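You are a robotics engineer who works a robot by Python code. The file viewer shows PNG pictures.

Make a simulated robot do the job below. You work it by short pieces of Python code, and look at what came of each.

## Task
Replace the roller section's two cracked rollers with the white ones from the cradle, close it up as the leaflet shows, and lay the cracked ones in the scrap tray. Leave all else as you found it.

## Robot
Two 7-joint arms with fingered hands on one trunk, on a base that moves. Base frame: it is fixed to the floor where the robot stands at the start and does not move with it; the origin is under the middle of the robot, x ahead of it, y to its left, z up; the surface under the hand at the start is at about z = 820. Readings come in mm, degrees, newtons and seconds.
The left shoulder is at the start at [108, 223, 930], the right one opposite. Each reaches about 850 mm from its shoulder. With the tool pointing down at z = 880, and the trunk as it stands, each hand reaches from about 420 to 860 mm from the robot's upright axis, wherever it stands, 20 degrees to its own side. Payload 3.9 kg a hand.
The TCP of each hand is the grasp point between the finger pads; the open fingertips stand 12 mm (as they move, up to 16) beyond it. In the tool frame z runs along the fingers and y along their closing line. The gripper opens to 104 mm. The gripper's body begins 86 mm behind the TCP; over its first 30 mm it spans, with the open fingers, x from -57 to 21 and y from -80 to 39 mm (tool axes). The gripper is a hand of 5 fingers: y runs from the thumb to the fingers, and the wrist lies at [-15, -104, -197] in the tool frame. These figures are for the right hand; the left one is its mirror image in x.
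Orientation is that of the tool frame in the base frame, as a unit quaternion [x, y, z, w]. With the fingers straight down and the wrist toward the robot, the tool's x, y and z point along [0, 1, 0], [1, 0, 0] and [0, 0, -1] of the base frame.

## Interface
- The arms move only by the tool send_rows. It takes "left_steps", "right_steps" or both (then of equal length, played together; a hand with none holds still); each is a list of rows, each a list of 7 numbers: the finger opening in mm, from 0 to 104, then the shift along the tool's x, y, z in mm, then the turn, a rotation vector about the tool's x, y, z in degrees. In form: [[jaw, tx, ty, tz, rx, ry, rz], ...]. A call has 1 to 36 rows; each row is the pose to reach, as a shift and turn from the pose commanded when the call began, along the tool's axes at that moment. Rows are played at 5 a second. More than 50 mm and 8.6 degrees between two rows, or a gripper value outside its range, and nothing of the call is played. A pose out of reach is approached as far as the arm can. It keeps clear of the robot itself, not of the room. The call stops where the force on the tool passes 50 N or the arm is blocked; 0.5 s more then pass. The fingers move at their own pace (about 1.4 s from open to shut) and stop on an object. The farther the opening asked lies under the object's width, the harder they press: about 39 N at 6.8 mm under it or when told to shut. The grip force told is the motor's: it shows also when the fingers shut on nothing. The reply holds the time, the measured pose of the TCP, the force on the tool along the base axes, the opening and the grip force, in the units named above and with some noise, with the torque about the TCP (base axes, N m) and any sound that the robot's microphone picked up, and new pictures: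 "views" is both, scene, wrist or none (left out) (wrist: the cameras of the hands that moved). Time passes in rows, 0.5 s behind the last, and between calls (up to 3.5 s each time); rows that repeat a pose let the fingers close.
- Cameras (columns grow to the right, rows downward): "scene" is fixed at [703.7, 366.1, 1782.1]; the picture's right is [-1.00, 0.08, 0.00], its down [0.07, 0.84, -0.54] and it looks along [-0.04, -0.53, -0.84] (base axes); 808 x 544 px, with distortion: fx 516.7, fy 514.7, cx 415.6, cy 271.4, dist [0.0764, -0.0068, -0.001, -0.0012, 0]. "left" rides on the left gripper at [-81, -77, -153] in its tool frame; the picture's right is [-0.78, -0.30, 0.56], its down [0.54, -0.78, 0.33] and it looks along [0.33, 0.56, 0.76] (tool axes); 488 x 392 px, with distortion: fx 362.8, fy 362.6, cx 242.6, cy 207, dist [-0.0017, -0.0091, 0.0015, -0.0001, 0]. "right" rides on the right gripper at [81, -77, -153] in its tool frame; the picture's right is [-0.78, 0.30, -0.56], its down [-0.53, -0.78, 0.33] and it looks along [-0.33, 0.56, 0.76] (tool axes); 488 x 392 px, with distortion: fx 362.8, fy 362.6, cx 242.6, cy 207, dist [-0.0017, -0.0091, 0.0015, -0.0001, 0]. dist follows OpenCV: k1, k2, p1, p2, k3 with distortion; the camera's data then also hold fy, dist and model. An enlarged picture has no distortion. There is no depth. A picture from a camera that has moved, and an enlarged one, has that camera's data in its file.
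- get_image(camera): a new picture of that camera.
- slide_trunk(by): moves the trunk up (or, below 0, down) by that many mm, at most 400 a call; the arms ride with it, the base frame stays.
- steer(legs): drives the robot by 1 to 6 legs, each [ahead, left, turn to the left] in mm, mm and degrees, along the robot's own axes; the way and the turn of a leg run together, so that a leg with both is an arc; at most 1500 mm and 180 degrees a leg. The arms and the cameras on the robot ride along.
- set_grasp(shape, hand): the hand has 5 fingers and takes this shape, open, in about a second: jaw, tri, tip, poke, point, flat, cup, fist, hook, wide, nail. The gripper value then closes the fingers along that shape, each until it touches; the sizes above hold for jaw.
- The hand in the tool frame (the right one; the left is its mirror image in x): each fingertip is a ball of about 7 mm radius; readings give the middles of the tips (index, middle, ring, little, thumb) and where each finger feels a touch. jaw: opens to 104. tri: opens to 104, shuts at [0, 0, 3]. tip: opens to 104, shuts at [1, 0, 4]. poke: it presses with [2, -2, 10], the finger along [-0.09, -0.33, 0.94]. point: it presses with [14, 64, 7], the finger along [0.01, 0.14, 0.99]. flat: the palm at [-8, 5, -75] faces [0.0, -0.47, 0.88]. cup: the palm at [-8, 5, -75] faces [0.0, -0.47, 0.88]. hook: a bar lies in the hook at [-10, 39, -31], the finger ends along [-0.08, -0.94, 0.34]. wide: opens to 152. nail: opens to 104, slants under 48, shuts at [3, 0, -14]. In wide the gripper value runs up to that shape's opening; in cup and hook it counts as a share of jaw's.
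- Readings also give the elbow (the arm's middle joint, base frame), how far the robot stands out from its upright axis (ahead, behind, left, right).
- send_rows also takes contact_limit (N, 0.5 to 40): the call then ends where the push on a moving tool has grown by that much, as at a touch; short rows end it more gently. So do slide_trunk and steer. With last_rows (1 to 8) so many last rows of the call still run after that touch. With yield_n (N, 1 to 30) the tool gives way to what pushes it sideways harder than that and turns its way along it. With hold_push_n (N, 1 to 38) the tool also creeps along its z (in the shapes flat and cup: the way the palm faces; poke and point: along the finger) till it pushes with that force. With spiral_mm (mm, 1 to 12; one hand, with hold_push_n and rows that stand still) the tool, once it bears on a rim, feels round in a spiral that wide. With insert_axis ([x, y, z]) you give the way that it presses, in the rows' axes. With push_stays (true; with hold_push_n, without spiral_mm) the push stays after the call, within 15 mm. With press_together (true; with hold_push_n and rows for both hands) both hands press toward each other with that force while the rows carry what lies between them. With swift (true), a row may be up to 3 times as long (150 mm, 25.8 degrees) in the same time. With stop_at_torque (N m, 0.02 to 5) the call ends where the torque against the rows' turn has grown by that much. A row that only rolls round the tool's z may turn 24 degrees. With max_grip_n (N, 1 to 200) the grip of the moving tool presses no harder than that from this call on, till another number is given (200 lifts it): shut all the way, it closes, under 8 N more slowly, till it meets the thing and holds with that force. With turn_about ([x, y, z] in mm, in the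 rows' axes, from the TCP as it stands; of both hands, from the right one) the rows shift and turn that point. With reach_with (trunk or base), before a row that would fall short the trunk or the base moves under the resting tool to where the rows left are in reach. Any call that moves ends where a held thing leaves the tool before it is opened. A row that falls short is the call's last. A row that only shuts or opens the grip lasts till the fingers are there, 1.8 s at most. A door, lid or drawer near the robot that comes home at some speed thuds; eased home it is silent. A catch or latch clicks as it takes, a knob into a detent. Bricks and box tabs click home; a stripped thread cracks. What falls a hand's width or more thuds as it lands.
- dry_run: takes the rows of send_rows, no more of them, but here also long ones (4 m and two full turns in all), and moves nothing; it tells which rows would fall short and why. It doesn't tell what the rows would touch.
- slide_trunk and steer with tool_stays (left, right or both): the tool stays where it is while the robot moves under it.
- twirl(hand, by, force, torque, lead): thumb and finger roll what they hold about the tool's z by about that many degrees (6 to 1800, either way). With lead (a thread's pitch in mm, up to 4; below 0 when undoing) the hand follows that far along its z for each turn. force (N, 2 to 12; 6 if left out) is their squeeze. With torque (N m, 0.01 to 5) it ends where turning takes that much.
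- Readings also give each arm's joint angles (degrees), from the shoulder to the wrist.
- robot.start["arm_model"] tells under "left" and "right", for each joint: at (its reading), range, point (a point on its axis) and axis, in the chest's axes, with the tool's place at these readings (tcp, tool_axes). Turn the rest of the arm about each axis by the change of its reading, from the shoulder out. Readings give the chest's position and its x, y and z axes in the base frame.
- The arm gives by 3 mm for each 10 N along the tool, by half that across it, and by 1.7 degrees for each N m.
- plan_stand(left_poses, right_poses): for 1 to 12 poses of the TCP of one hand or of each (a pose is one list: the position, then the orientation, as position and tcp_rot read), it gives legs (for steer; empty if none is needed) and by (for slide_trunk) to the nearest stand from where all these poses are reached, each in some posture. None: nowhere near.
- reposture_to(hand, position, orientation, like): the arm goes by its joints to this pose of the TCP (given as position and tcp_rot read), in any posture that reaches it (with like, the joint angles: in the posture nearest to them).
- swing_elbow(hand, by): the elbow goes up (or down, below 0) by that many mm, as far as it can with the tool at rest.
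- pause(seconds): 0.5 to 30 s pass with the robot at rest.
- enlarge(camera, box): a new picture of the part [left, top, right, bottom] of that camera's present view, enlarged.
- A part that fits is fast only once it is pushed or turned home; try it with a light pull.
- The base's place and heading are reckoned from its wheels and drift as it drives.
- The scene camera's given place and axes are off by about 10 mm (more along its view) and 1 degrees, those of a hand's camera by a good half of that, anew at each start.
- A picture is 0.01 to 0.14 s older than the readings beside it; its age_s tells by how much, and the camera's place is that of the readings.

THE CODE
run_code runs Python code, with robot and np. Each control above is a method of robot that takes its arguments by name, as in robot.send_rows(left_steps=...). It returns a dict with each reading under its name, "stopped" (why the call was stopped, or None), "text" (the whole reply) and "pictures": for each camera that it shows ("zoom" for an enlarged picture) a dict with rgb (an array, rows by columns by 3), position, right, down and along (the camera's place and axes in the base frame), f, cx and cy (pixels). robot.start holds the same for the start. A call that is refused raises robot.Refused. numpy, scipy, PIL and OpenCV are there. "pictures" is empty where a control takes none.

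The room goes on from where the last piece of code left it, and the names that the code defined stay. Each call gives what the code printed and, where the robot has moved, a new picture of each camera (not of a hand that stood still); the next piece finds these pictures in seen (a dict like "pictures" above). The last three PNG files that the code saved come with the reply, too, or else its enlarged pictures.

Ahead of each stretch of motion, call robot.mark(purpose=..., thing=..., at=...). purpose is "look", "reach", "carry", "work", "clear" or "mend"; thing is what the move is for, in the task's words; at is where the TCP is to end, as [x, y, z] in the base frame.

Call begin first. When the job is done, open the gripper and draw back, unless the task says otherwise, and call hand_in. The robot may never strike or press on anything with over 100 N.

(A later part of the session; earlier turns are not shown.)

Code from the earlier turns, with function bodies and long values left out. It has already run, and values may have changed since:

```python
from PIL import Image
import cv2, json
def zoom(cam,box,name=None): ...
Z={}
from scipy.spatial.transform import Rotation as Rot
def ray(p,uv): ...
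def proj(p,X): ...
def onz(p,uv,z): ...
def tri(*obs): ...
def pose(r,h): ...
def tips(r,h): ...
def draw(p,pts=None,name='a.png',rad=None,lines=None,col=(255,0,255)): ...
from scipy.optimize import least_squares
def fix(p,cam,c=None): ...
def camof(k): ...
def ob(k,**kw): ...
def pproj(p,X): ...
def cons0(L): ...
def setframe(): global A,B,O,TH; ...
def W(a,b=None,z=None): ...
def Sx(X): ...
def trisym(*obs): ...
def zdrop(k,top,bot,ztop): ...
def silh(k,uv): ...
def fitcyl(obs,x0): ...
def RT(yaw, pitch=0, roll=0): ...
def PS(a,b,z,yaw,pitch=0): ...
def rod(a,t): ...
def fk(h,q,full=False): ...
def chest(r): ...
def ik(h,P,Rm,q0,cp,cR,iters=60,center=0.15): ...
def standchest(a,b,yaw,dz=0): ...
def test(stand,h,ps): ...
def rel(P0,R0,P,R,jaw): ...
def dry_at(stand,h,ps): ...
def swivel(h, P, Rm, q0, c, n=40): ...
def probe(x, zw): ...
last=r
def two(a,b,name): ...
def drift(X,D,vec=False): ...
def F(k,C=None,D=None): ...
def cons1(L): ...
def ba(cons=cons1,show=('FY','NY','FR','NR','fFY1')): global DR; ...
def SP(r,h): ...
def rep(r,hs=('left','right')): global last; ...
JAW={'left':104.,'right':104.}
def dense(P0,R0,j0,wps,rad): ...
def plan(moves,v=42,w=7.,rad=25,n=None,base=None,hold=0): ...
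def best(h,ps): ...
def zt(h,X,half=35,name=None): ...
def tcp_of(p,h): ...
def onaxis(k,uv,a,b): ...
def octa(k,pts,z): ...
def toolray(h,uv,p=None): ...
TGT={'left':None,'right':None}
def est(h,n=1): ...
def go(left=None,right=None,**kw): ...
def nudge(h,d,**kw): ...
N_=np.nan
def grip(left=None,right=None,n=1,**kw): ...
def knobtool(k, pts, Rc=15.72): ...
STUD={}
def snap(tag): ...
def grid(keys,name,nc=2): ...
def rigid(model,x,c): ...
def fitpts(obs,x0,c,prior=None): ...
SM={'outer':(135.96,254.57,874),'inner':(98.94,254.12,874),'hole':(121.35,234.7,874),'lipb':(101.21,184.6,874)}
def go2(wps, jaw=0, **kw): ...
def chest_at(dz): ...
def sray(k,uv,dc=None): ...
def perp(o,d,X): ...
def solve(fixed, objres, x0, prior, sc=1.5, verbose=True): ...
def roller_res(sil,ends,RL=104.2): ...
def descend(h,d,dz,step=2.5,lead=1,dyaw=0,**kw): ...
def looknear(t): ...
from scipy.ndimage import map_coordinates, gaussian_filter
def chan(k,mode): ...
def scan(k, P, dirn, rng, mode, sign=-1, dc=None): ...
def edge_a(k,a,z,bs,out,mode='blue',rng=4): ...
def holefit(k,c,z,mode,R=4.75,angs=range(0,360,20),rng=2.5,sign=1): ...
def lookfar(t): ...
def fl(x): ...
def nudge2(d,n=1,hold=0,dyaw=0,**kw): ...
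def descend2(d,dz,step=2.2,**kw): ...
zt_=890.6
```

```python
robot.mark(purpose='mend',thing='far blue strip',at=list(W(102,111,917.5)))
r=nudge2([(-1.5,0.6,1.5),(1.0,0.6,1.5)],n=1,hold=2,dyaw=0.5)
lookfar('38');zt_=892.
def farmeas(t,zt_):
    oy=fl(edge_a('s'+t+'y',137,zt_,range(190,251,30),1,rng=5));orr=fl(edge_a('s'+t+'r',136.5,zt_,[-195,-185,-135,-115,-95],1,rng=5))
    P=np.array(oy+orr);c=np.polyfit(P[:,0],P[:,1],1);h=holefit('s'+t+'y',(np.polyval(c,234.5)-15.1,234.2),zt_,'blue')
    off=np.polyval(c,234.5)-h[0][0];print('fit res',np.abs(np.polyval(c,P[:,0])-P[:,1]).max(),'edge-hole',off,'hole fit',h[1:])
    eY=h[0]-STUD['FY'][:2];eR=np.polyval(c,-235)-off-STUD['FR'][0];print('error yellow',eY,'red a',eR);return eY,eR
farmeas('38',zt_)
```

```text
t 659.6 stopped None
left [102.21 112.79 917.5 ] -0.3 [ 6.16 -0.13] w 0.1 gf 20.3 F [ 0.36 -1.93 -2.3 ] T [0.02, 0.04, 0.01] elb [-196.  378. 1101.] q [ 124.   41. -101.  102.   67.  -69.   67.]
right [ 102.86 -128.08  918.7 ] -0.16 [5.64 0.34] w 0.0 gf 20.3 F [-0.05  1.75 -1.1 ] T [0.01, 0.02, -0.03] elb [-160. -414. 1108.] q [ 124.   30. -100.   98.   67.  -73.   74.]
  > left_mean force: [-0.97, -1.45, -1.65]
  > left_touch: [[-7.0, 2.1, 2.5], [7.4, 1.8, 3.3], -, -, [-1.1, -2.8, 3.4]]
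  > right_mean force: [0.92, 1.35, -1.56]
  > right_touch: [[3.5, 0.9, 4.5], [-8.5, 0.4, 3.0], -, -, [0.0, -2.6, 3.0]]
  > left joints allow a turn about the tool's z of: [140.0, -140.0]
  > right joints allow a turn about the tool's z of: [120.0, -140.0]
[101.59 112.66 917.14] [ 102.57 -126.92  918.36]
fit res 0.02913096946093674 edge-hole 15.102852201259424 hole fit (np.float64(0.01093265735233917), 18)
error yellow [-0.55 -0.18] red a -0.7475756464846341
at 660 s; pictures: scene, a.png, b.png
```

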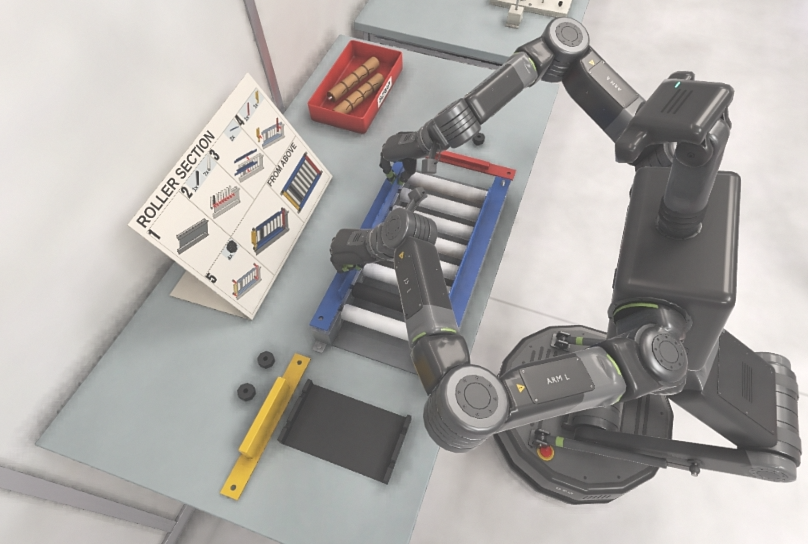

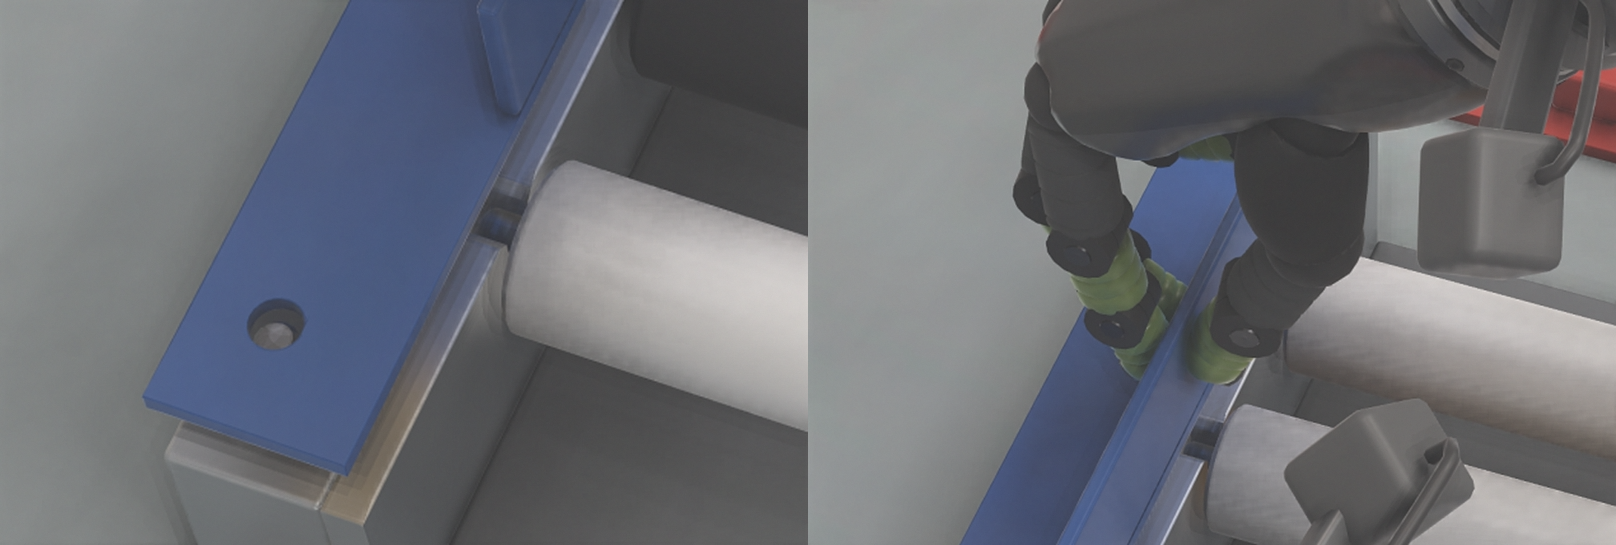

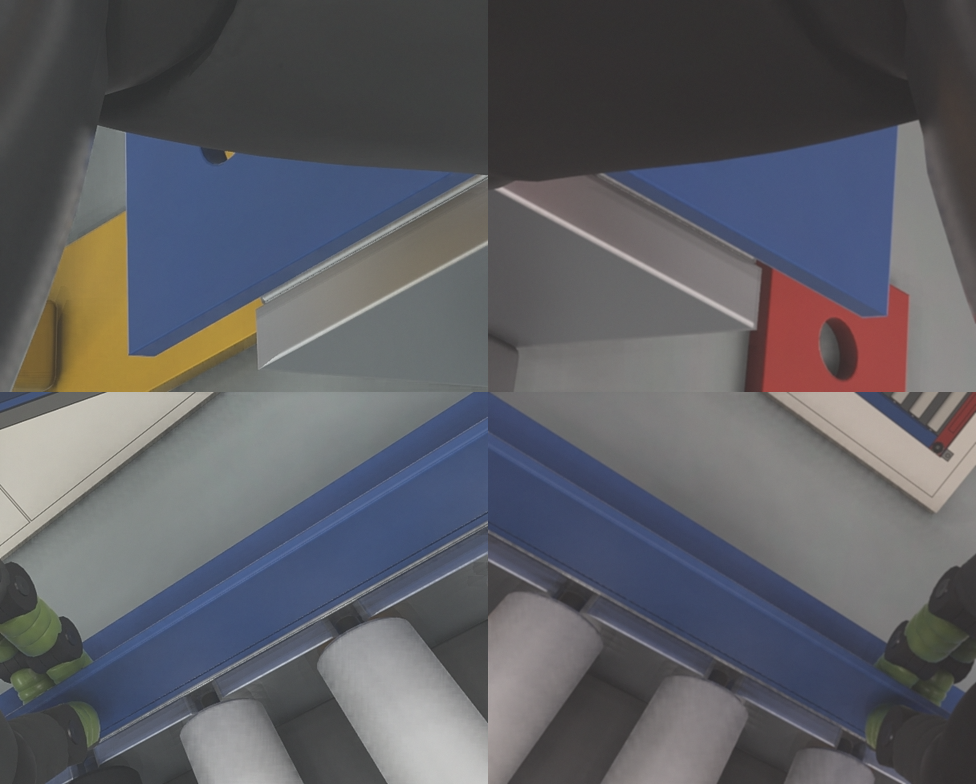

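```python
robot.mark(purpose='carry',thing='far blue strip',at=list(W(102,112,900)))
r=nudge2([(0.3,0.1,-5),(0.6,0.1,-5)],n=4,contact_limit=4)
lookfar('39');farmeas('39',887.)
```

```text
t 661.0 stopped None
left [101.2  111.87 911.9 ] -0.3 [ 6.22 -0.03] w 0.1 gf 19.5 F [-0.64 -2.4  -1.8 ] T [0.02, -0.03, 0.01] elb [-196.  379. 1102.] q [ 124.   41. -102.  103.   66.  -69.   67.]
right [ 102.82 -127.99  913.7 ] -0.16 [5.58 0.25] w 0.0 gf 20.6 F [ 0.16  3.17 -1.3 ] T [0.01, -0.02, -0.03] elb [-160. -416. 1107.] q [ 123.   30. -100.   98.   67.  -73.   74.]
  > left_touch: [[-8.3, 2.1, 2.7], [9.2, 2.4, 3.5], -, -, [0.4, -2.4, 3.2]]
  > right_touch: [[4.0, 1.2, 3.7], [-8.0, 1.3, 3.0], -, -, [-1.7, -3.6, 3.0]]
  > left joints allow a turn about the tool's z of: [140.0, -140.0]
  > right joints allow a turn about the tool's z of: [120.0, -140.0]
[101.2  111.86 911.56] [ 103.68 -127.1   913.67]
fit res 0.025458688496968307 edge-hole 15.014102277872539 hole fit (np.float64(0.029023596339584845), 18)
error yellow [-1.19  0.39] red a 1.0502032486056976
at 661 s; pictures: scene, right, left, a.png, b.png
```

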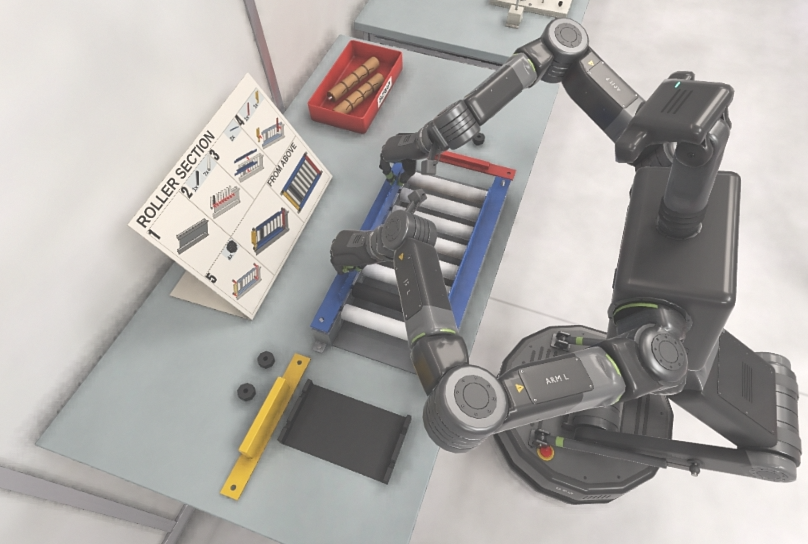

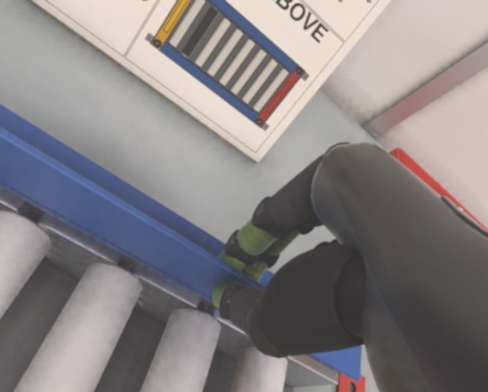

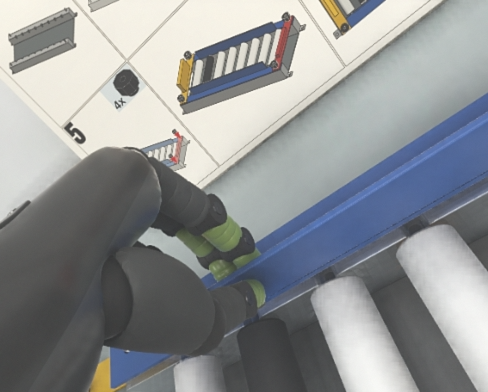

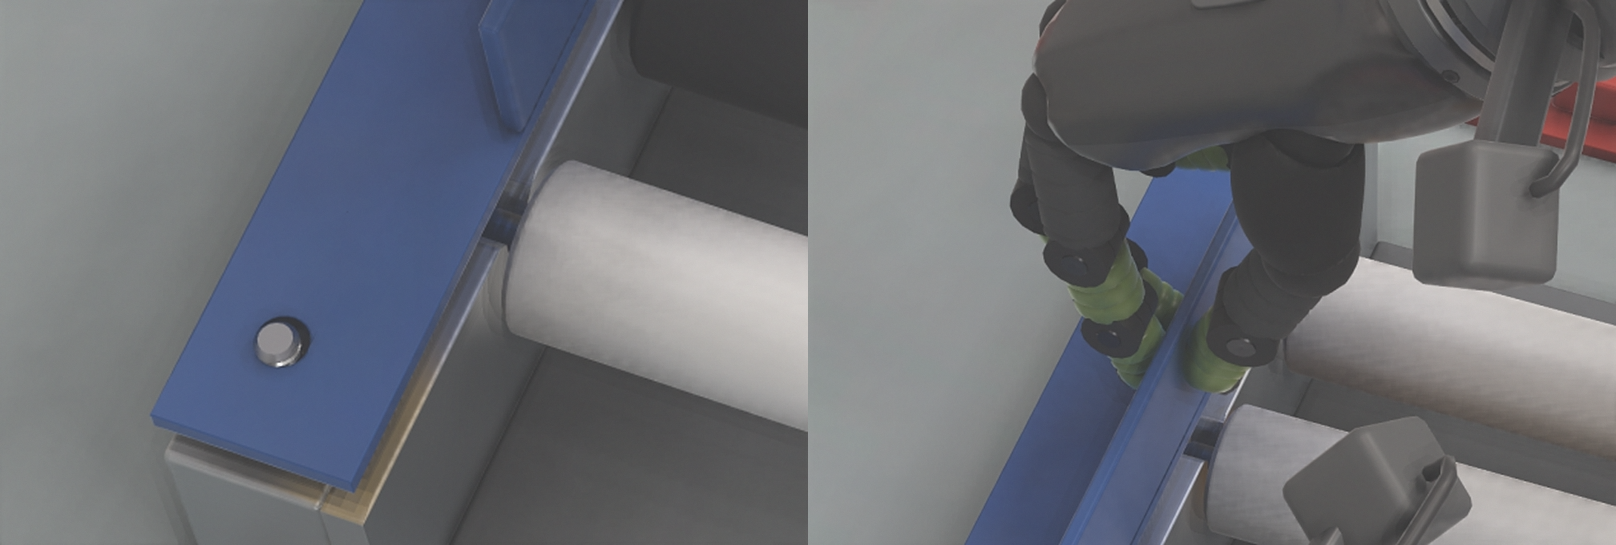

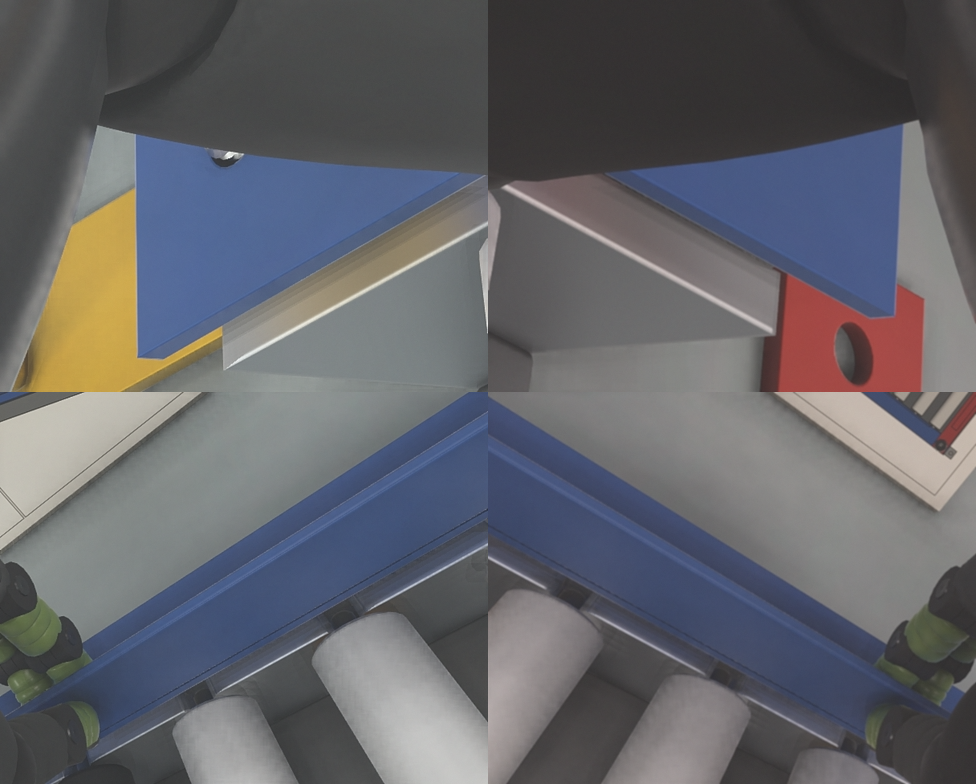

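```python
r=nudge2([(0.2,0,-13),(0,0,-14.5)],n=8,contact_limit=4)
lookfar('40');farmeas('40',873.8)
```

```text
t 662.9 stopped None
left [103.39 111.68 900.3 ] -0.4 [ 6.32 -0.1 ] w 0.1 gf 20.4 F [-0.51 -2.67 -1.4 ] T [0.01, 0.01, 0.01] elb [-195.  380. 1095.] q [ 123.   41. -102.  103.   65.  -68.   68.]
right [ 101.88 -127.88  901.3 ] -0.0 [5.74 0.29] w 0.0 gf 19.6 F [0.28 2.23 0.4 ] T [0.01, 0.05, -0.04] elb [-158. -417. 1101.] q [ 122.   30. -101.   99.   65.  -72.   76.]
  > left_touch: [[-7.8, 2.6, 2.4], [8.2, 1.5, 3.1], -, -, [0.6, -1.8, 3.1]]
  > right_touch: [[4.2, 1.9, 3.6], [-7.9, 0.6, 3.1], -, -, [-1.8, -3.5, 2.9]]
  > left joints allow a turn about the tool's z of: [150.0, -140.0]
  > right joints allow a turn about the tool's z of: [120.0, -140.0]
[103.16 111.13 899.45] [ 102.9  -126.93  900.32]
fit res 0.021641488733308734 edge-hole 15.006949305939031 hole fit (np.float64(0.046920365682679765), 18)
error yellow [ 0.12 -0.77] red a 0.10393712549809209
at 663 s; pictures: scene, right, left, a.png, b.png
```

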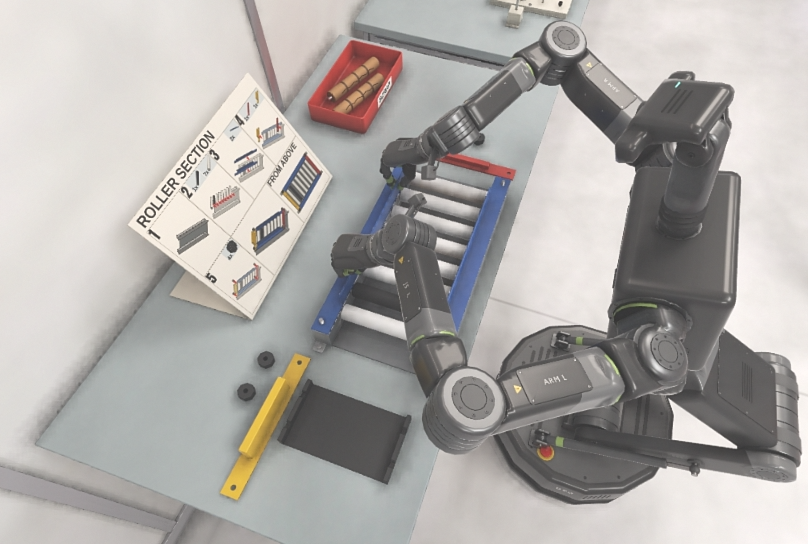

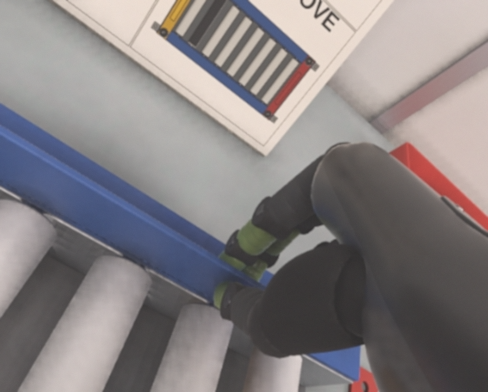

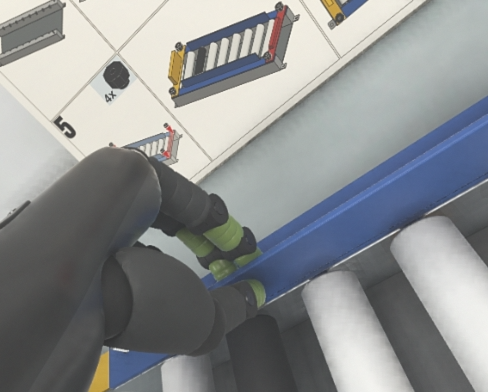

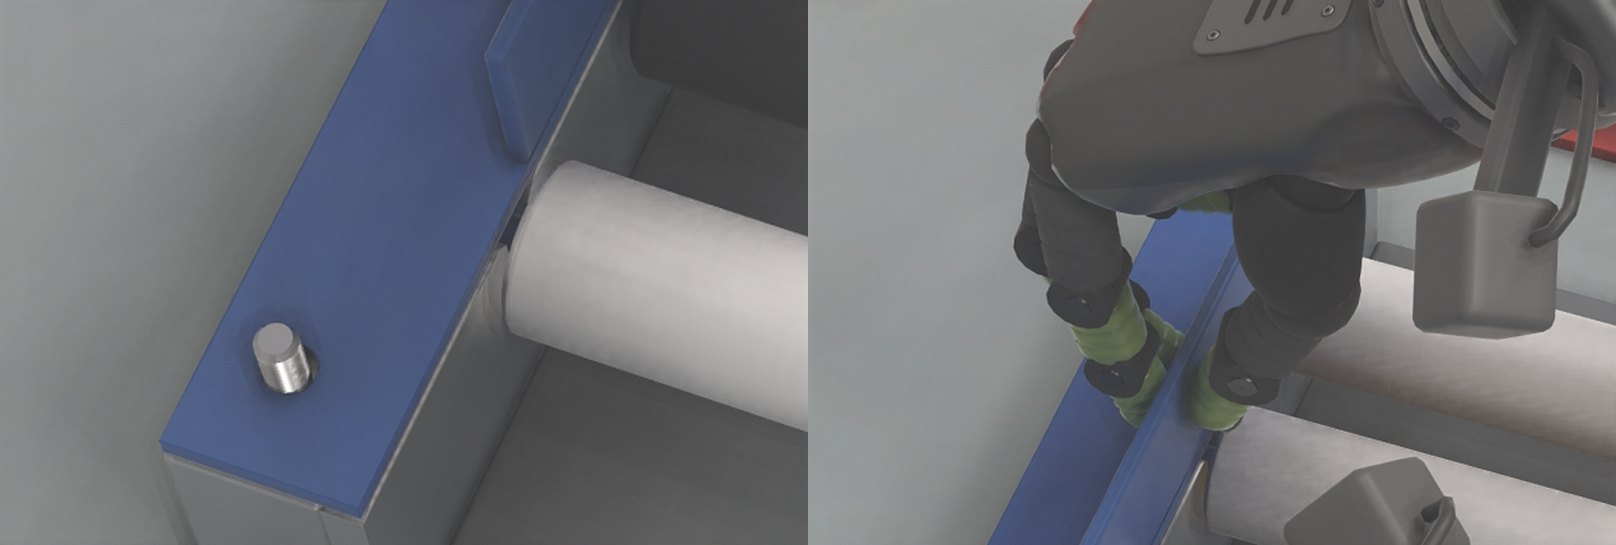

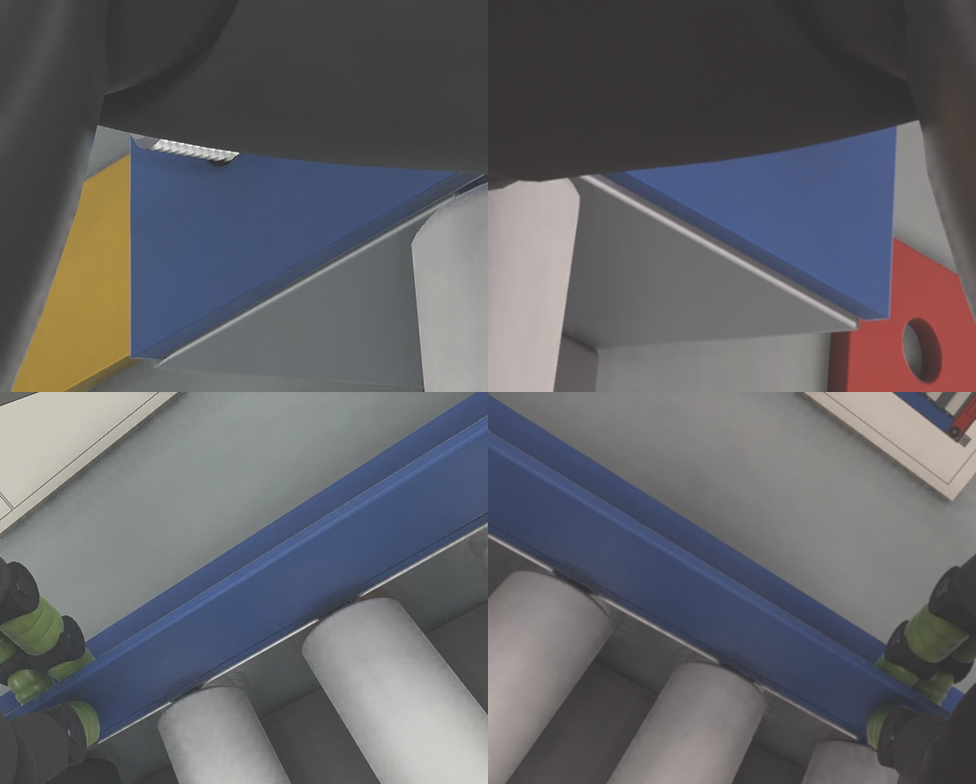

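```python
Z['s41a']=zoom('scene',[270,345,330,390]);Z['s41b']=zoom('scene',[205,462,265,507])
y1=holefit('s41a',(145.5,309),823.8,'yellow',rng=4);y2=holefit('s41b',(145.5,550),823.8,'yellow',rng=4)
r1=holefit('sC2',(121,-320),823.8,'red',rng=4);r2=holefit('sD2',(-120.5,-320),823.8,'red',rng=4);print(y1,y2,r1,r2)
yc=(y1[0]+y2[0])/2;yy=np.degrees(np.arctan2(-(y2[0]-y1[0])[0],(y2[0]-y1[0])[1]));rc=(r1[0]+r2[0])/2;ry=np.degrees(np.arctan2((r1[0]-r2[0])[1],(r1[0]-r2[0])[0]))
print(yc,yy,np.linalg.norm(y2[0]-y1[0]),rc,ry,np.linalg.norm(r1[0]-r2[0]))
if abs(yy)<3 and abs(ry)<3 and max(y1[1],y2[1],r1[1],r2[1])<0.15:
    robot.mark(purpose='clear',thing='far blue strip',at=list(W(103,111,935)))
    grip(18,18)
    robot.mark(purpose='reach',thing='end bars',at=list(W(*yc,860)))
    r=go(left=[(N_,N_,958,None,20),(*yc,945,yy,30),(*yc,860,yy,30)],right=[(N_,N_,958,None,20),(*rc,945,88,30),(*rc,836.5,90+ry,28)],rad=28,v=36,hold=1)
    Z['s41y']=zoom('scene',[297,290,367,337]);Z['s41r']=zoom('scene',[380,138,450,185]);grid(['s41y','s41r'],'a.png')
    print(Sx(est('left')[0]),Sx(est('right')[0]))
```

```text
(array([142.27, 309.75]), np.float64(0.00910882208923125), 18) (array([143.09, 551.79]), np.float64(0.010008189800051692), 18) (array([ 121.71, -321.82]), np.float64(0.02233320020359919), 18) (array([-120.01, -322.26]), np.float64(0.0364396796287334), 18)
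[142.68 430.77] -0.19618993079578498 242.04643320291805 [   0.85 -322.04] 0.10445298458607045 241.72429091138247
t 664.5 stopped None
left [103.49 112.17 900.3 ] -0.31 [6.38 0.  ] w 18.4 gf 0.0 F [ 0.14  0.18 -0.2 ] T [-0.03, -0.02, 0.01] elb [-195.  380. 1095.] q [ 123.   41. -102.  103.   65.  -68.   68.]
right [ 102.65 -127.62  899.  ] -0.0 [5.58 0.25] w 18.2 gf 0.1 F [ 0.5   0.35 -0.1 ] T [-0.02, -0.05, 0.0] elb [-155. -415. 1101.] q [ 122.   30. -101.   99.   65.  -72.   76.]
  > left_mean force: [-0.01, -0.84, -0.39]
  > right_mean force: [0.39, 0.7, 0.56]
  > left joints allow a turn about the tool's z of: [150.0, -140.0]
  > right joints allow a turn about the tool's z of: [120.0, -140.0]
t 668.7 stopped None
left [142.27 433.39 861.1 ] -0.11 [-0.25  0.03] w 29.3 gf 0.1 F [ 0.34 -0.72 -0.5 ] T [0.0, -0.04, 0.01] elb [-268.  455. 1043.] q [115.  61. -99.  66.  91. -56.   6.]
right [   0.43 -320.87  836.4 ] 89.92 [ 0.41 -0.26] w 28.5 gf 0.1 F [-0.55 -0.48  0.2 ] T [-0.01, -0.01, 0.01] elb [-266. -548. 1013.] q [104.  62. -86.  90. 123. -77. -65.]
  > left joints allow a turn about the tool's z of: [40.0, -110.0]
  > right joints allow a turn about the tool's z of: [210.0, -120.0]
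[142.05 432.49 860.29] [   0.77 -320.97  835.55]
at 669 s; pictures: scene, right, left, a.png
```

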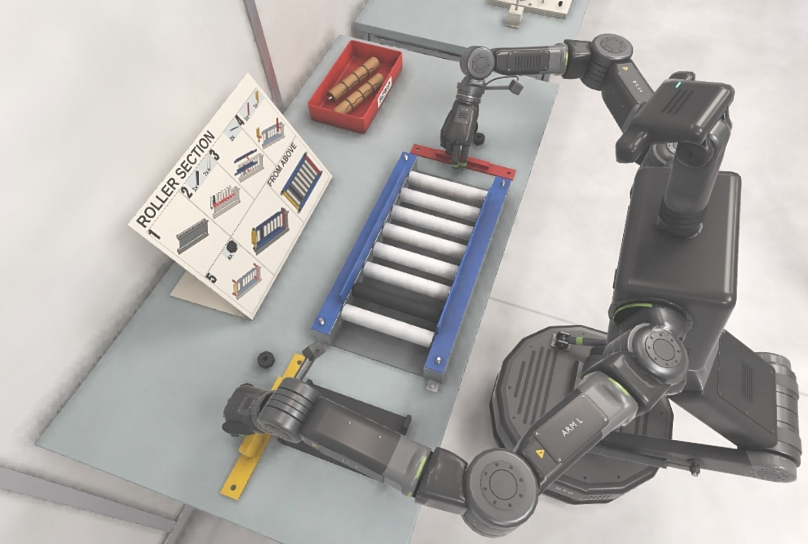

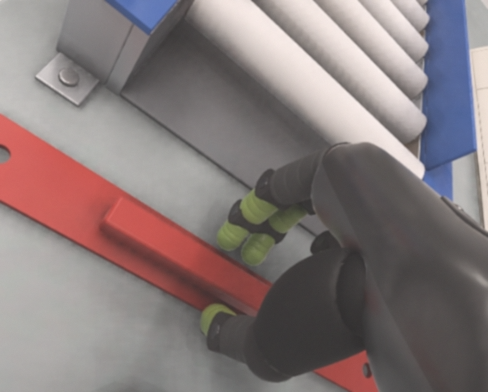

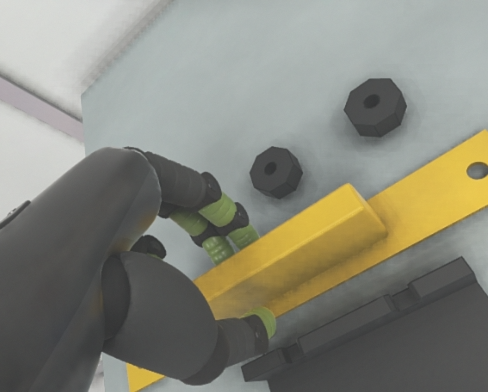

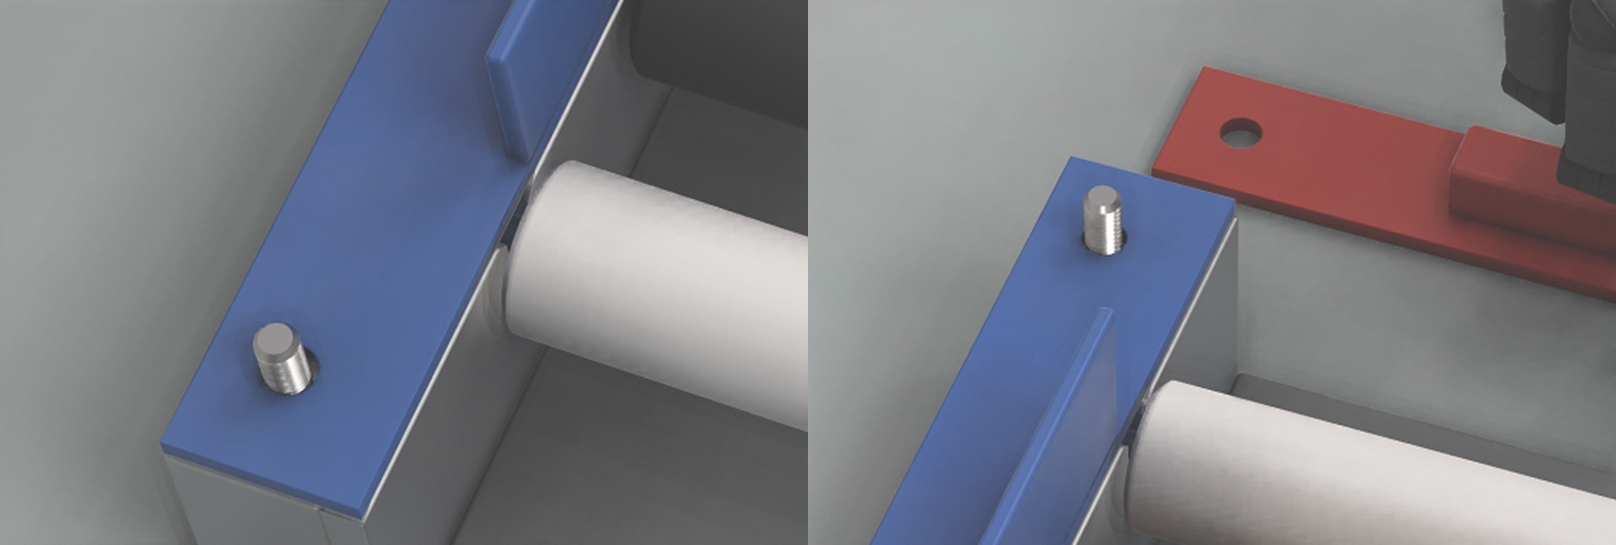

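```python
r=grip(0,0,max_grip_n=18)
eL,eR=Sx(est('left')[0]),Sx(est('right')[0]);print(eL,eR)
robot.mark(purpose='carry',thing='end bars',at=list(W(2,234.6,914.5)))
r=go(left=[(N_,N_,965,None,0),(2.0,234.7,965,-89.9,0),(2.0,234.7,eL[2]+70,-89.9,0)],right=[(N_,N_,930,None,0),(0.45,-234.7,930,90,0),(0.45,-234.7,eR[2]+70,90,0)],rad=22,v=36,hold=1)
def lookbars(t,hs=('left','right')):
    if 'right' in hs:
        Z['s'+t+'C']=zoom('scene',[380,133,450,180]);Z['s'+t+'D']=zoom('scene',[462,155,532,202]);grid(['s'+t+'C','s'+t+'D'],'a.png')
    if 'left' in hs:
        Z['s'+t+'A']=zoom('scene',[297,295,367,342]);Z['s'+t+'B']=zoom('scene',[400,333,470,380]);grid(['s'+t+'A','s'+t+'B'],'b.png')
        Z['l'+t+'n']=zoom('left',[408,125,488,205]);Z['l'+t+'f']=zoom('left',[105,328,185,392]);grid(['l'+t+'n','l'+t+'f'],'c.png')
    print([Sx(est(h)[0]) for h in hs])
lookbars('42')
```

```text
t 670.4 stopped None
left [142.53 433.29 860.7 ] -0.21 [-0.19  0.12] w 12.5 gf 17.5 F [-0.73 -0.79 -0.1 ] T [0.0, 0.01, -0.05] elb [-269.  452. 1043.] q [115.  61. -99.  66.  91. -56.   6.]
right [   0.82 -321.02  836.8 ] 89.92 [ 0.41 -0.26] w 9.9 gf 17.5 F [-0.32 -0.48  1.1 ] T [0.03, -0.03, 0.0] elb [-266. -548. 1013.] q [104.  62. -86.  89. 123. -77. -65.]
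  > left_mean force: [-0.1, -0.12, 0.13]
  > left_touch: [[-7.7, 8.0, 2.5], [9.6, 8.7, 4.2], -, -, [0.4, -7.6, 2.9]]
  > right_mean force: [0.06, 0.02, 0.53]
  > right_touch: [[9.2, 6.9, 4.0], [-8.7, 7.1, 3.5], -, -, [-0.4, -9.0, 3.3]]
  > left joints allow a turn about the tool's z of: [40.0, -110.0]
  > right joints allow a turn about the tool's z of: [210.0, -120.0]
[142.26 432.43 860.02] [   1.   -321.02  835.81]
t 674.8 stopped None
left [  0.37 233.07 928.8 ] -89.86 [0. 0.] w 12.5 gf 17.8 F [-0.5  -0.35 -1.6 ] T [0.03, 0.0, -0.01] elb [-258.  446. 1047.] q [113.  59. -83.  84. 126. -88. -60.]
right [   0.96 -235.85  906.8 ] 89.92 [0.06 0.25] w 10.0 gf 17.1 F [ 0.47 -1.   -1.9 ] T [0.0, -0.02, -0.02] elb [-225. -516. 1040.] q [110.  53. -83.  92. 123. -78. -50.]
  > left_touch: [[-8.0, 8.4, 3.0], [9.4, 7.6, 4.6], -, -, [-0.6, -7.9, 1.9]]
  > right_touch: [[8.1, 7.6, 3.7], [-8.5, 7.0, 3.8], -, -, [-0.3, -8.5, 3.6]]
  > left joints allow a turn about the tool's z of: [100.0, -230.0]
  > right joints allow a turn about the tool's z of: [230.0, -120.0]
[array([  0.67, 233.91, 928.91]), array([   0.84, -235.1 ,  906.21])]
at 675 s; pictures: scene, right, left, a.png, b.png, c.png
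```

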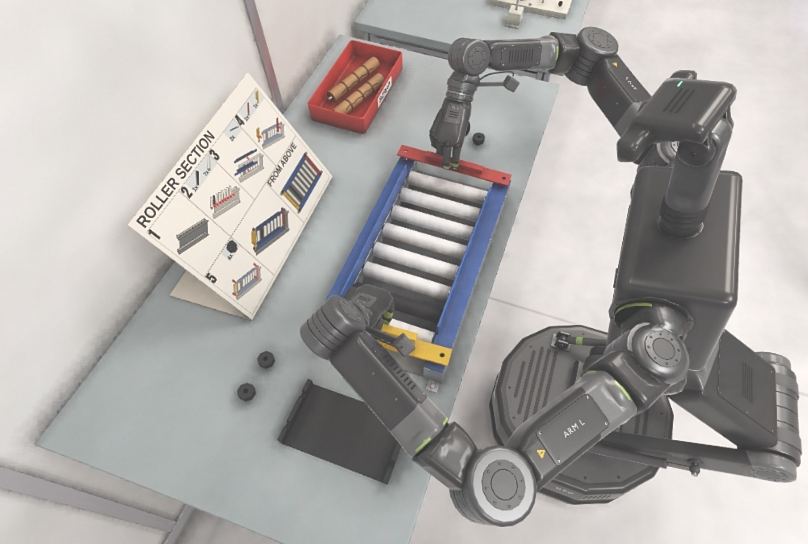

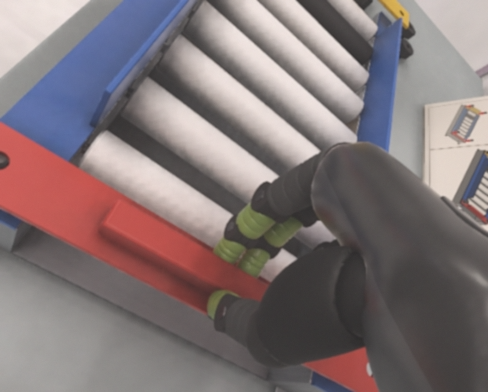

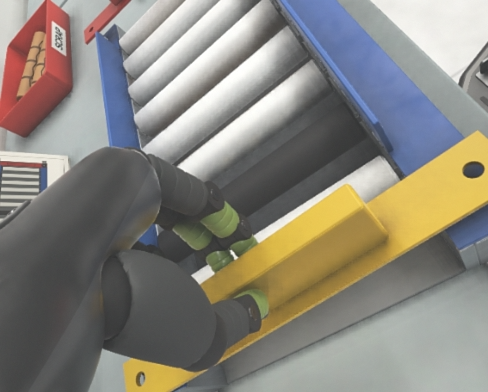

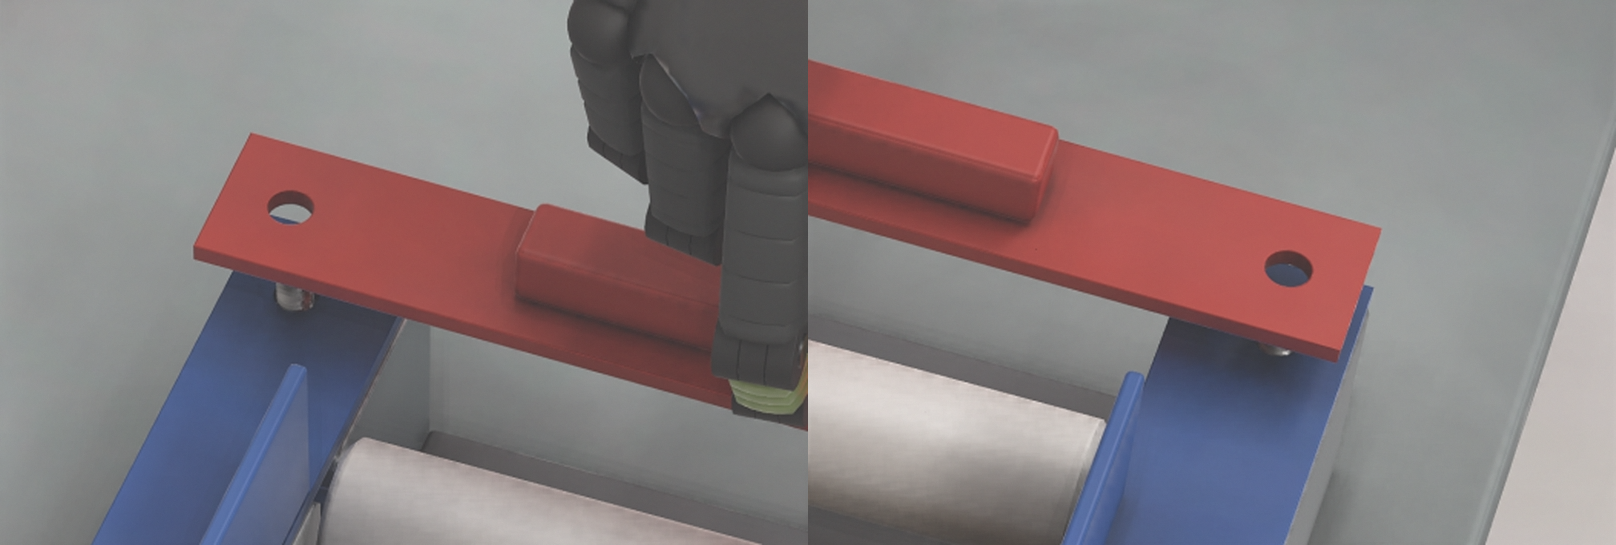

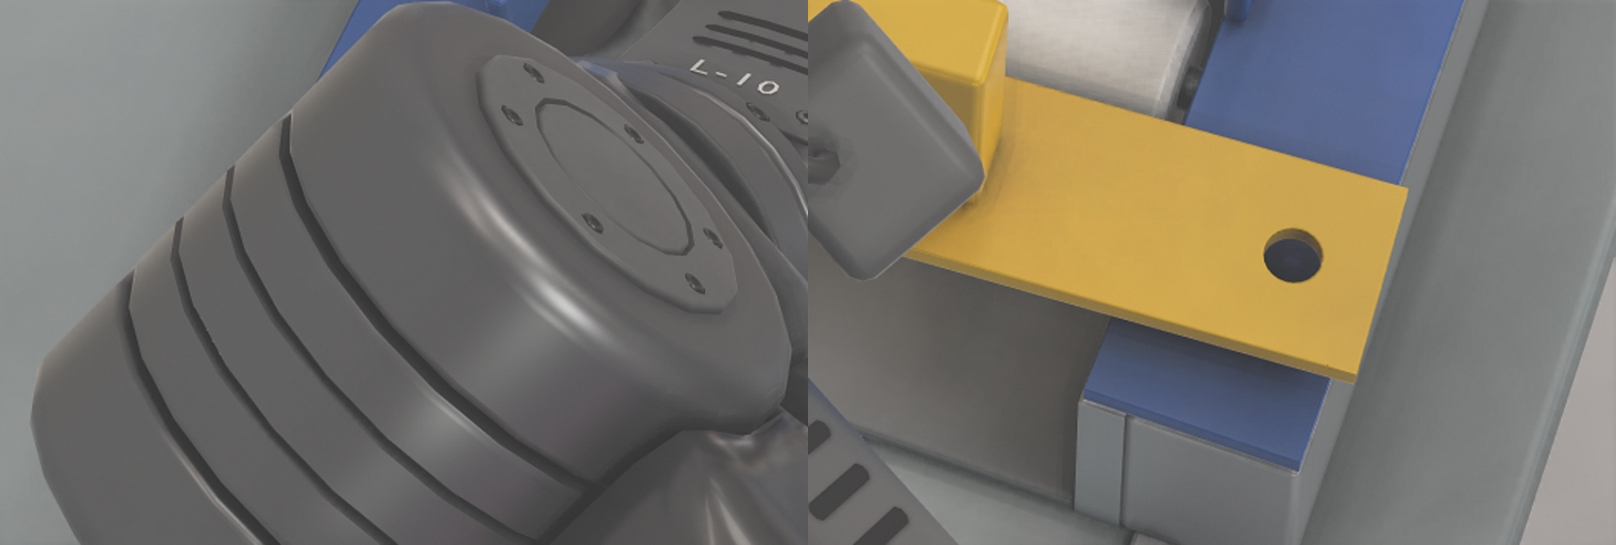

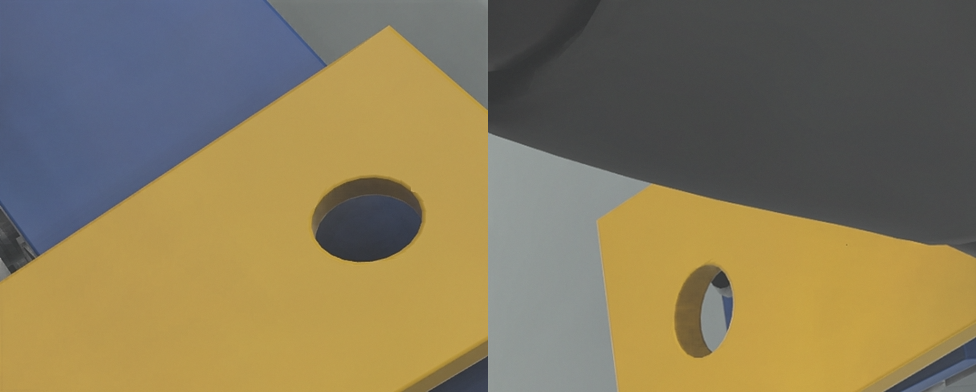

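```python
_cc={}
_chan=chan
def chan(k,mode):
    key=(k,mode,id(Z[k]['rgb']))
    if key not in _cc: _cc[key]=_chan(k,mode)
    return _cc[key]
def scan2(k,P,dirn,rng,mode,sign=-1,dc=None):
    p=F(k);c=chan(k,mode);ts=np.arange(-rng,rng,0.05);X=np.array(P,float)+ts[:,None]*np.array(dirn,float)
    if dc is not None:
        o=Sx(p['position']);X=(X-o-dc[:3])@rod(np.array([0,0,1.]),np.radians(dc[3]))+o
    Xw=O+X[:,:1]*A+X[:,1:2]*B+X[:,2:]*np.array([0,0,1.])
    if ((Xw-p['position'])@p['along']).min()<20: return None
    uv=proj(p,Xw);H,Wd=c.shape
    if uv.min()<1 or uv[:,0].max()>Wd-2 or uv[:,1].max()>H-2: return None
    v=map_coordinates(c,[uv[:,1],uv[:,0]],order=1);g=sign*np.gradient(gaussian_filter(v,2));i=np.argmax(g)
    if g[i]<=0: return None
    w=np.clip(g-0.5*g[i],0,None)*(np.abs(ts-ts[i])<0.8);t=(w@ts)/w.sum()
    return np.array([np.interp(t,ts,uv[:,0]),np.interp(t,ts,uv[:,1])]),abs(v[max(i-15,0)]-v[min(i+15,len(v)-1)]),min(v[max(i-15,0)],v[min(i+15,len(v)-1)])
def line(p0,p1,n,N,mode,sign=-1,thr=15):
    p0,p1=np.array(p0,float),np.array(p1,float);t=(p1-p0)/np.linalg.norm(p1-p0)
    return [(p0+(p1-p0)*s,t,np.array(n,float),mode,sign,thr) for s in np.linspace(.04,.96,N)]
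def circ(c,R,angs,mode,sign=1,thr=10):
    return [(np.array(c,float)+R*np.array([np.cos(t),np.sin(t),0]),np.array([-np.sin(t),np.cos(t),0]),np.array([np.cos(t),np.sin(t),0]),mode,sign,thr) for t in np.radians(list(angs))]
def xf(x): return Rot.from_rotvec(np.radians(x[3:6])).as_matrix(),np.array(x[:3])
def edgefit(items,x0,prior,fixed=(),rngs=(3,1.5,0.8),sc=1.5,show=None,xp=None):
    # items: (picture key, samples in the object's frame); fixed: the same, in section coordinates
    v=np.concatenate([np.array(x0,float),np.zeros(8)]);xp=np.array(x0 if xp is None else xp,float)
    DC=lambda v,k:{'l':v[6:10],'r':v[10:14],'s':None}[k[0]]
    for rng in rngs:
        Rm,t=xf(v);M=[]
        for mov,its in ((1,items),(0,fixed)):
            for k,S in its:
                for P,T,Nn,mode,sign,thr in S:
                    s=scan2(k,Rm@P+t if mov else P,Rm@Nn if mov else Nn,rng,mode,sign,DC(v,k))
                    if s and s[1]>thr: M.append((k,mov,P,T,s[0],*sray(k,s[0])))
        mv=np.array([m[1] for m in M],bool);PP=np.array([m[2] for m in M]);TT=np.array([m[3] for m in M]);OO=np.array([m[5] for m in M]);DD=np.array([m[6] for m in M]);cam=np.array([m[0][0] for m in M])
        def raw(v):
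            Rm,t=xf(v);P=np.where(mv[:,None],PP@Rm.T+t,PP);T=np.where(mv[:,None],TT@Rm.T,TT);o=OO.copy();d=DD.copy()
            for c_,dc in (('l',v[6:10]),('r',v[10:14])):
                i=cam==c_;o[i]+=dc[:3];d[i]=d[i]@rod(np.array([0,0,1.]),np.radians(dc[3])).T
            n=np.cross(d,T);n/=np.linalg.norm(n,axis=1)[:,None];return ((P-o)*n).sum(1)
        def res(v):
            r=raw(v)/0.15;r=np.sign(r)*np.sqrt(np.log1p(r*r))*0.4
            return np.concatenate([r,(v[:6]-xp)/prior,v[6:]/np.array([sc,sc,sc,.25]*2)])
        if rng==rngs[0]: v=least_squares(lambda v:np.concatenate([raw(v)/.5,(v[:6]-xp)/prior,v[6:]/np.array([sc,sc,sc,.25]*2)]),v,loss='soft_l1').x
        s=least_squares(res,v);v=s.x
    sd=np.sqrt(np.diag(np.linalg.inv(s.jac.T@s.jac)));r=raw(v)
    print('pose',v[:6],'sd',sd[:6],'cam',v[6:],'n',len(M),'med',round(np.median(np.abs(r)),3),'bad',int((np.abs(r)>.4).sum()))
    if show:
        ims=[]
        for k in show:
            im=Z[k]['rgb'].copy()
            for m,e in zip(M,r):
                if m[0]==k: cv2.circle(im,tuple(int(round(u)) for u in m[4]),2,(0,255,0) if abs(e)<.4 else (255,0,255),-1)
            ims.append(cv2.resize(im,(int(im.shape[1]*392/im.shape[0]),392),interpolation=cv2.INTER_AREA))
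        Image.fromarray(np.hstack(ims)).save('fit.png')
    return v[:6]
def barmodel(k,mode,cb,HA=135.75,HB=16.82,HS=120.87):
    # origin: middle of the plate's top; outline as seen from that camera
    o=Sx(F(k)['position'])-np.array([0,cb,890]);S=[]
    for sb in (1,-1):
        z=-4 if o[1]*sb>HB else 0;S+=line((-HA,sb*HB,z),(HA,sb*HB,z),(0,sb,0),46,mode)
    for sa in (1,-1):
        z=-4 if o[0]*sa>HA else 0;S+=line((sa*HA,-HB,z),(sa*HA,HB,z),(sa,0,0),8,mode)
        S+=circ((sa*HS,0,0),4.75,range(0,360,20),mode)
    return S
xs=edgefit([(k,barmodel(k,'yellow',234)) for k in ('sA','sB')],[0.3,234.4,877.8,0,0,0],np.array([3,3,.1,.1,.1,1]))
xs=edgefit([(k,barmodel(k,'red',-235)) for k in ('sC','sD')],[0.5,-235.1,877.8,0,0,0],np.array([3,3,.1,.1,.1,1]))
print(Sx(onz(F('s42B'),(485,255),893)))
xy=edgefit([(k,barmodel(k,'yellow',234)) for k in ('s42B','l42n','l42f')],[-1.5,232,893,0,0,2],np.array([5,5,1,3,2,3]),rngs=(5,2.5,1.2,.8),show=['s42B','l42n','l42f'])
```

```text
pose [  0.38 234.53 877.82  -0.02  -0.05   0.09] sd [0.09 0.07 0.1  0.1  0.09 0.05] cam [0. 0. 0. 0. 0. 0. 0. 0.] n 98 med 0.074 bad 2
pose [   0.53 -235.2   877.8    -0.03    0.01    0.17] sd [0.08 0.11 0.1  0.1  0.08 0.08] cam [0. 0. 0. 0. 0. 0. 0. 0.] n 105 med 0.051 bad 1
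[-124.57  227.72  893.  ]
pose [ -3.74 234.33 893.25   0.62  -1.01   3.49] sd [0.12 0.44 0.82 0.73 0.35 0.22] cam [-1.32 -0.73 -0.28 -0.    0.    0.    0.    0.  ] n 104 med 0.031 bad 1
at 675 s; pictures: fit.png
```

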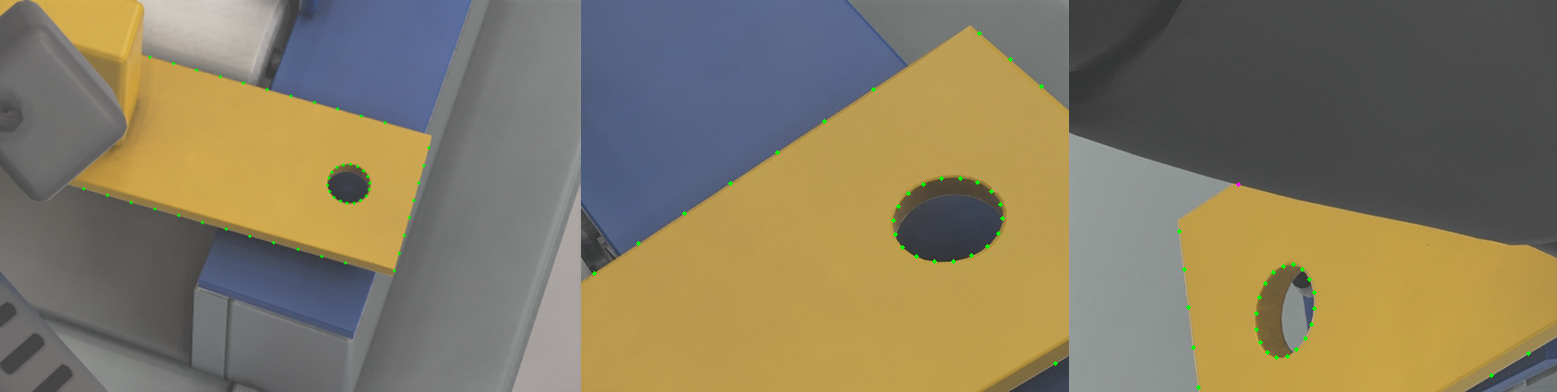

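```python
def lookR(t):
    Z['s'+t+'C']=zoom('scene',[380,133,450,180]);Z['s'+t+'D']=zoom('scene',[462,155,532,202])
    Z['r'+t+'n']=zoom('right',[0,105,110,250]);Z['r'+t+'f']=zoom('right',[300,328,390,392])
    return ['s'+t+'C','s'+t+'D','r'+t+'n','r'+t+'f']
def lookY(t):
    Z['s'+t+'B']=zoom('scene',[400,333,470,380]);Z['l'+t+'n']=zoom('left',[378,120,488,260]);Z['l'+t+'f']=zoom('left',[105,328,235,392])
    return ['s'+t+'B','l'+t+'n','l'+t+'f']
ks=lookR('42');xr=edgefit([(k,barmodel(k,'red',-235)) for k in ks],[0.5,-235,894,0,0,0],np.array([5,5,1,3,2,3]),rngs=(5,2.5,1.2,.8),show=ks)
ks=lookY('42');xy=edgefit([(k,barmodel(k,'yellow',234)) for k in ks],xy,np.array([5,5,1,3,2,3]),rngs=(2.5,1.2,.8),xp=[0,234,892.8,0,0,0])
def holes(x): Rm,t=xf(x);return np.array([Rm@np.array([s*120.87,0,-4])+t for s in (1,-1)])
print(holes(xr),holes(xy))
```

```text
pose [   1.72 -237.14  895.12   -0.93   -1.32    0.39] sd [0.12 0.46 0.49 0.3  0.13 0.12] cam [ 0.    0.    0.   -0.    0.18  0.56  0.81  0.1 ] n 170 med 0.044 bad 0
pose [ -3.74 234.3  893.19   0.61  -0.93   3.45] sd [0.12 0.44 0.81 0.69 0.29 0.2 ] cam [-1.4  -0.81 -0.51  0.    0.    0.    0.    0.  ] n 132 med 0.033 bad 0
[[ 122.65 -236.37  893.89]
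 [-119.03 -238.05  888.34]] [[ 116.96  241.62  891.18]
 [-124.31  227.07  887.2 ]]
at 675 s; pictures: none, as the robot has not moved
```

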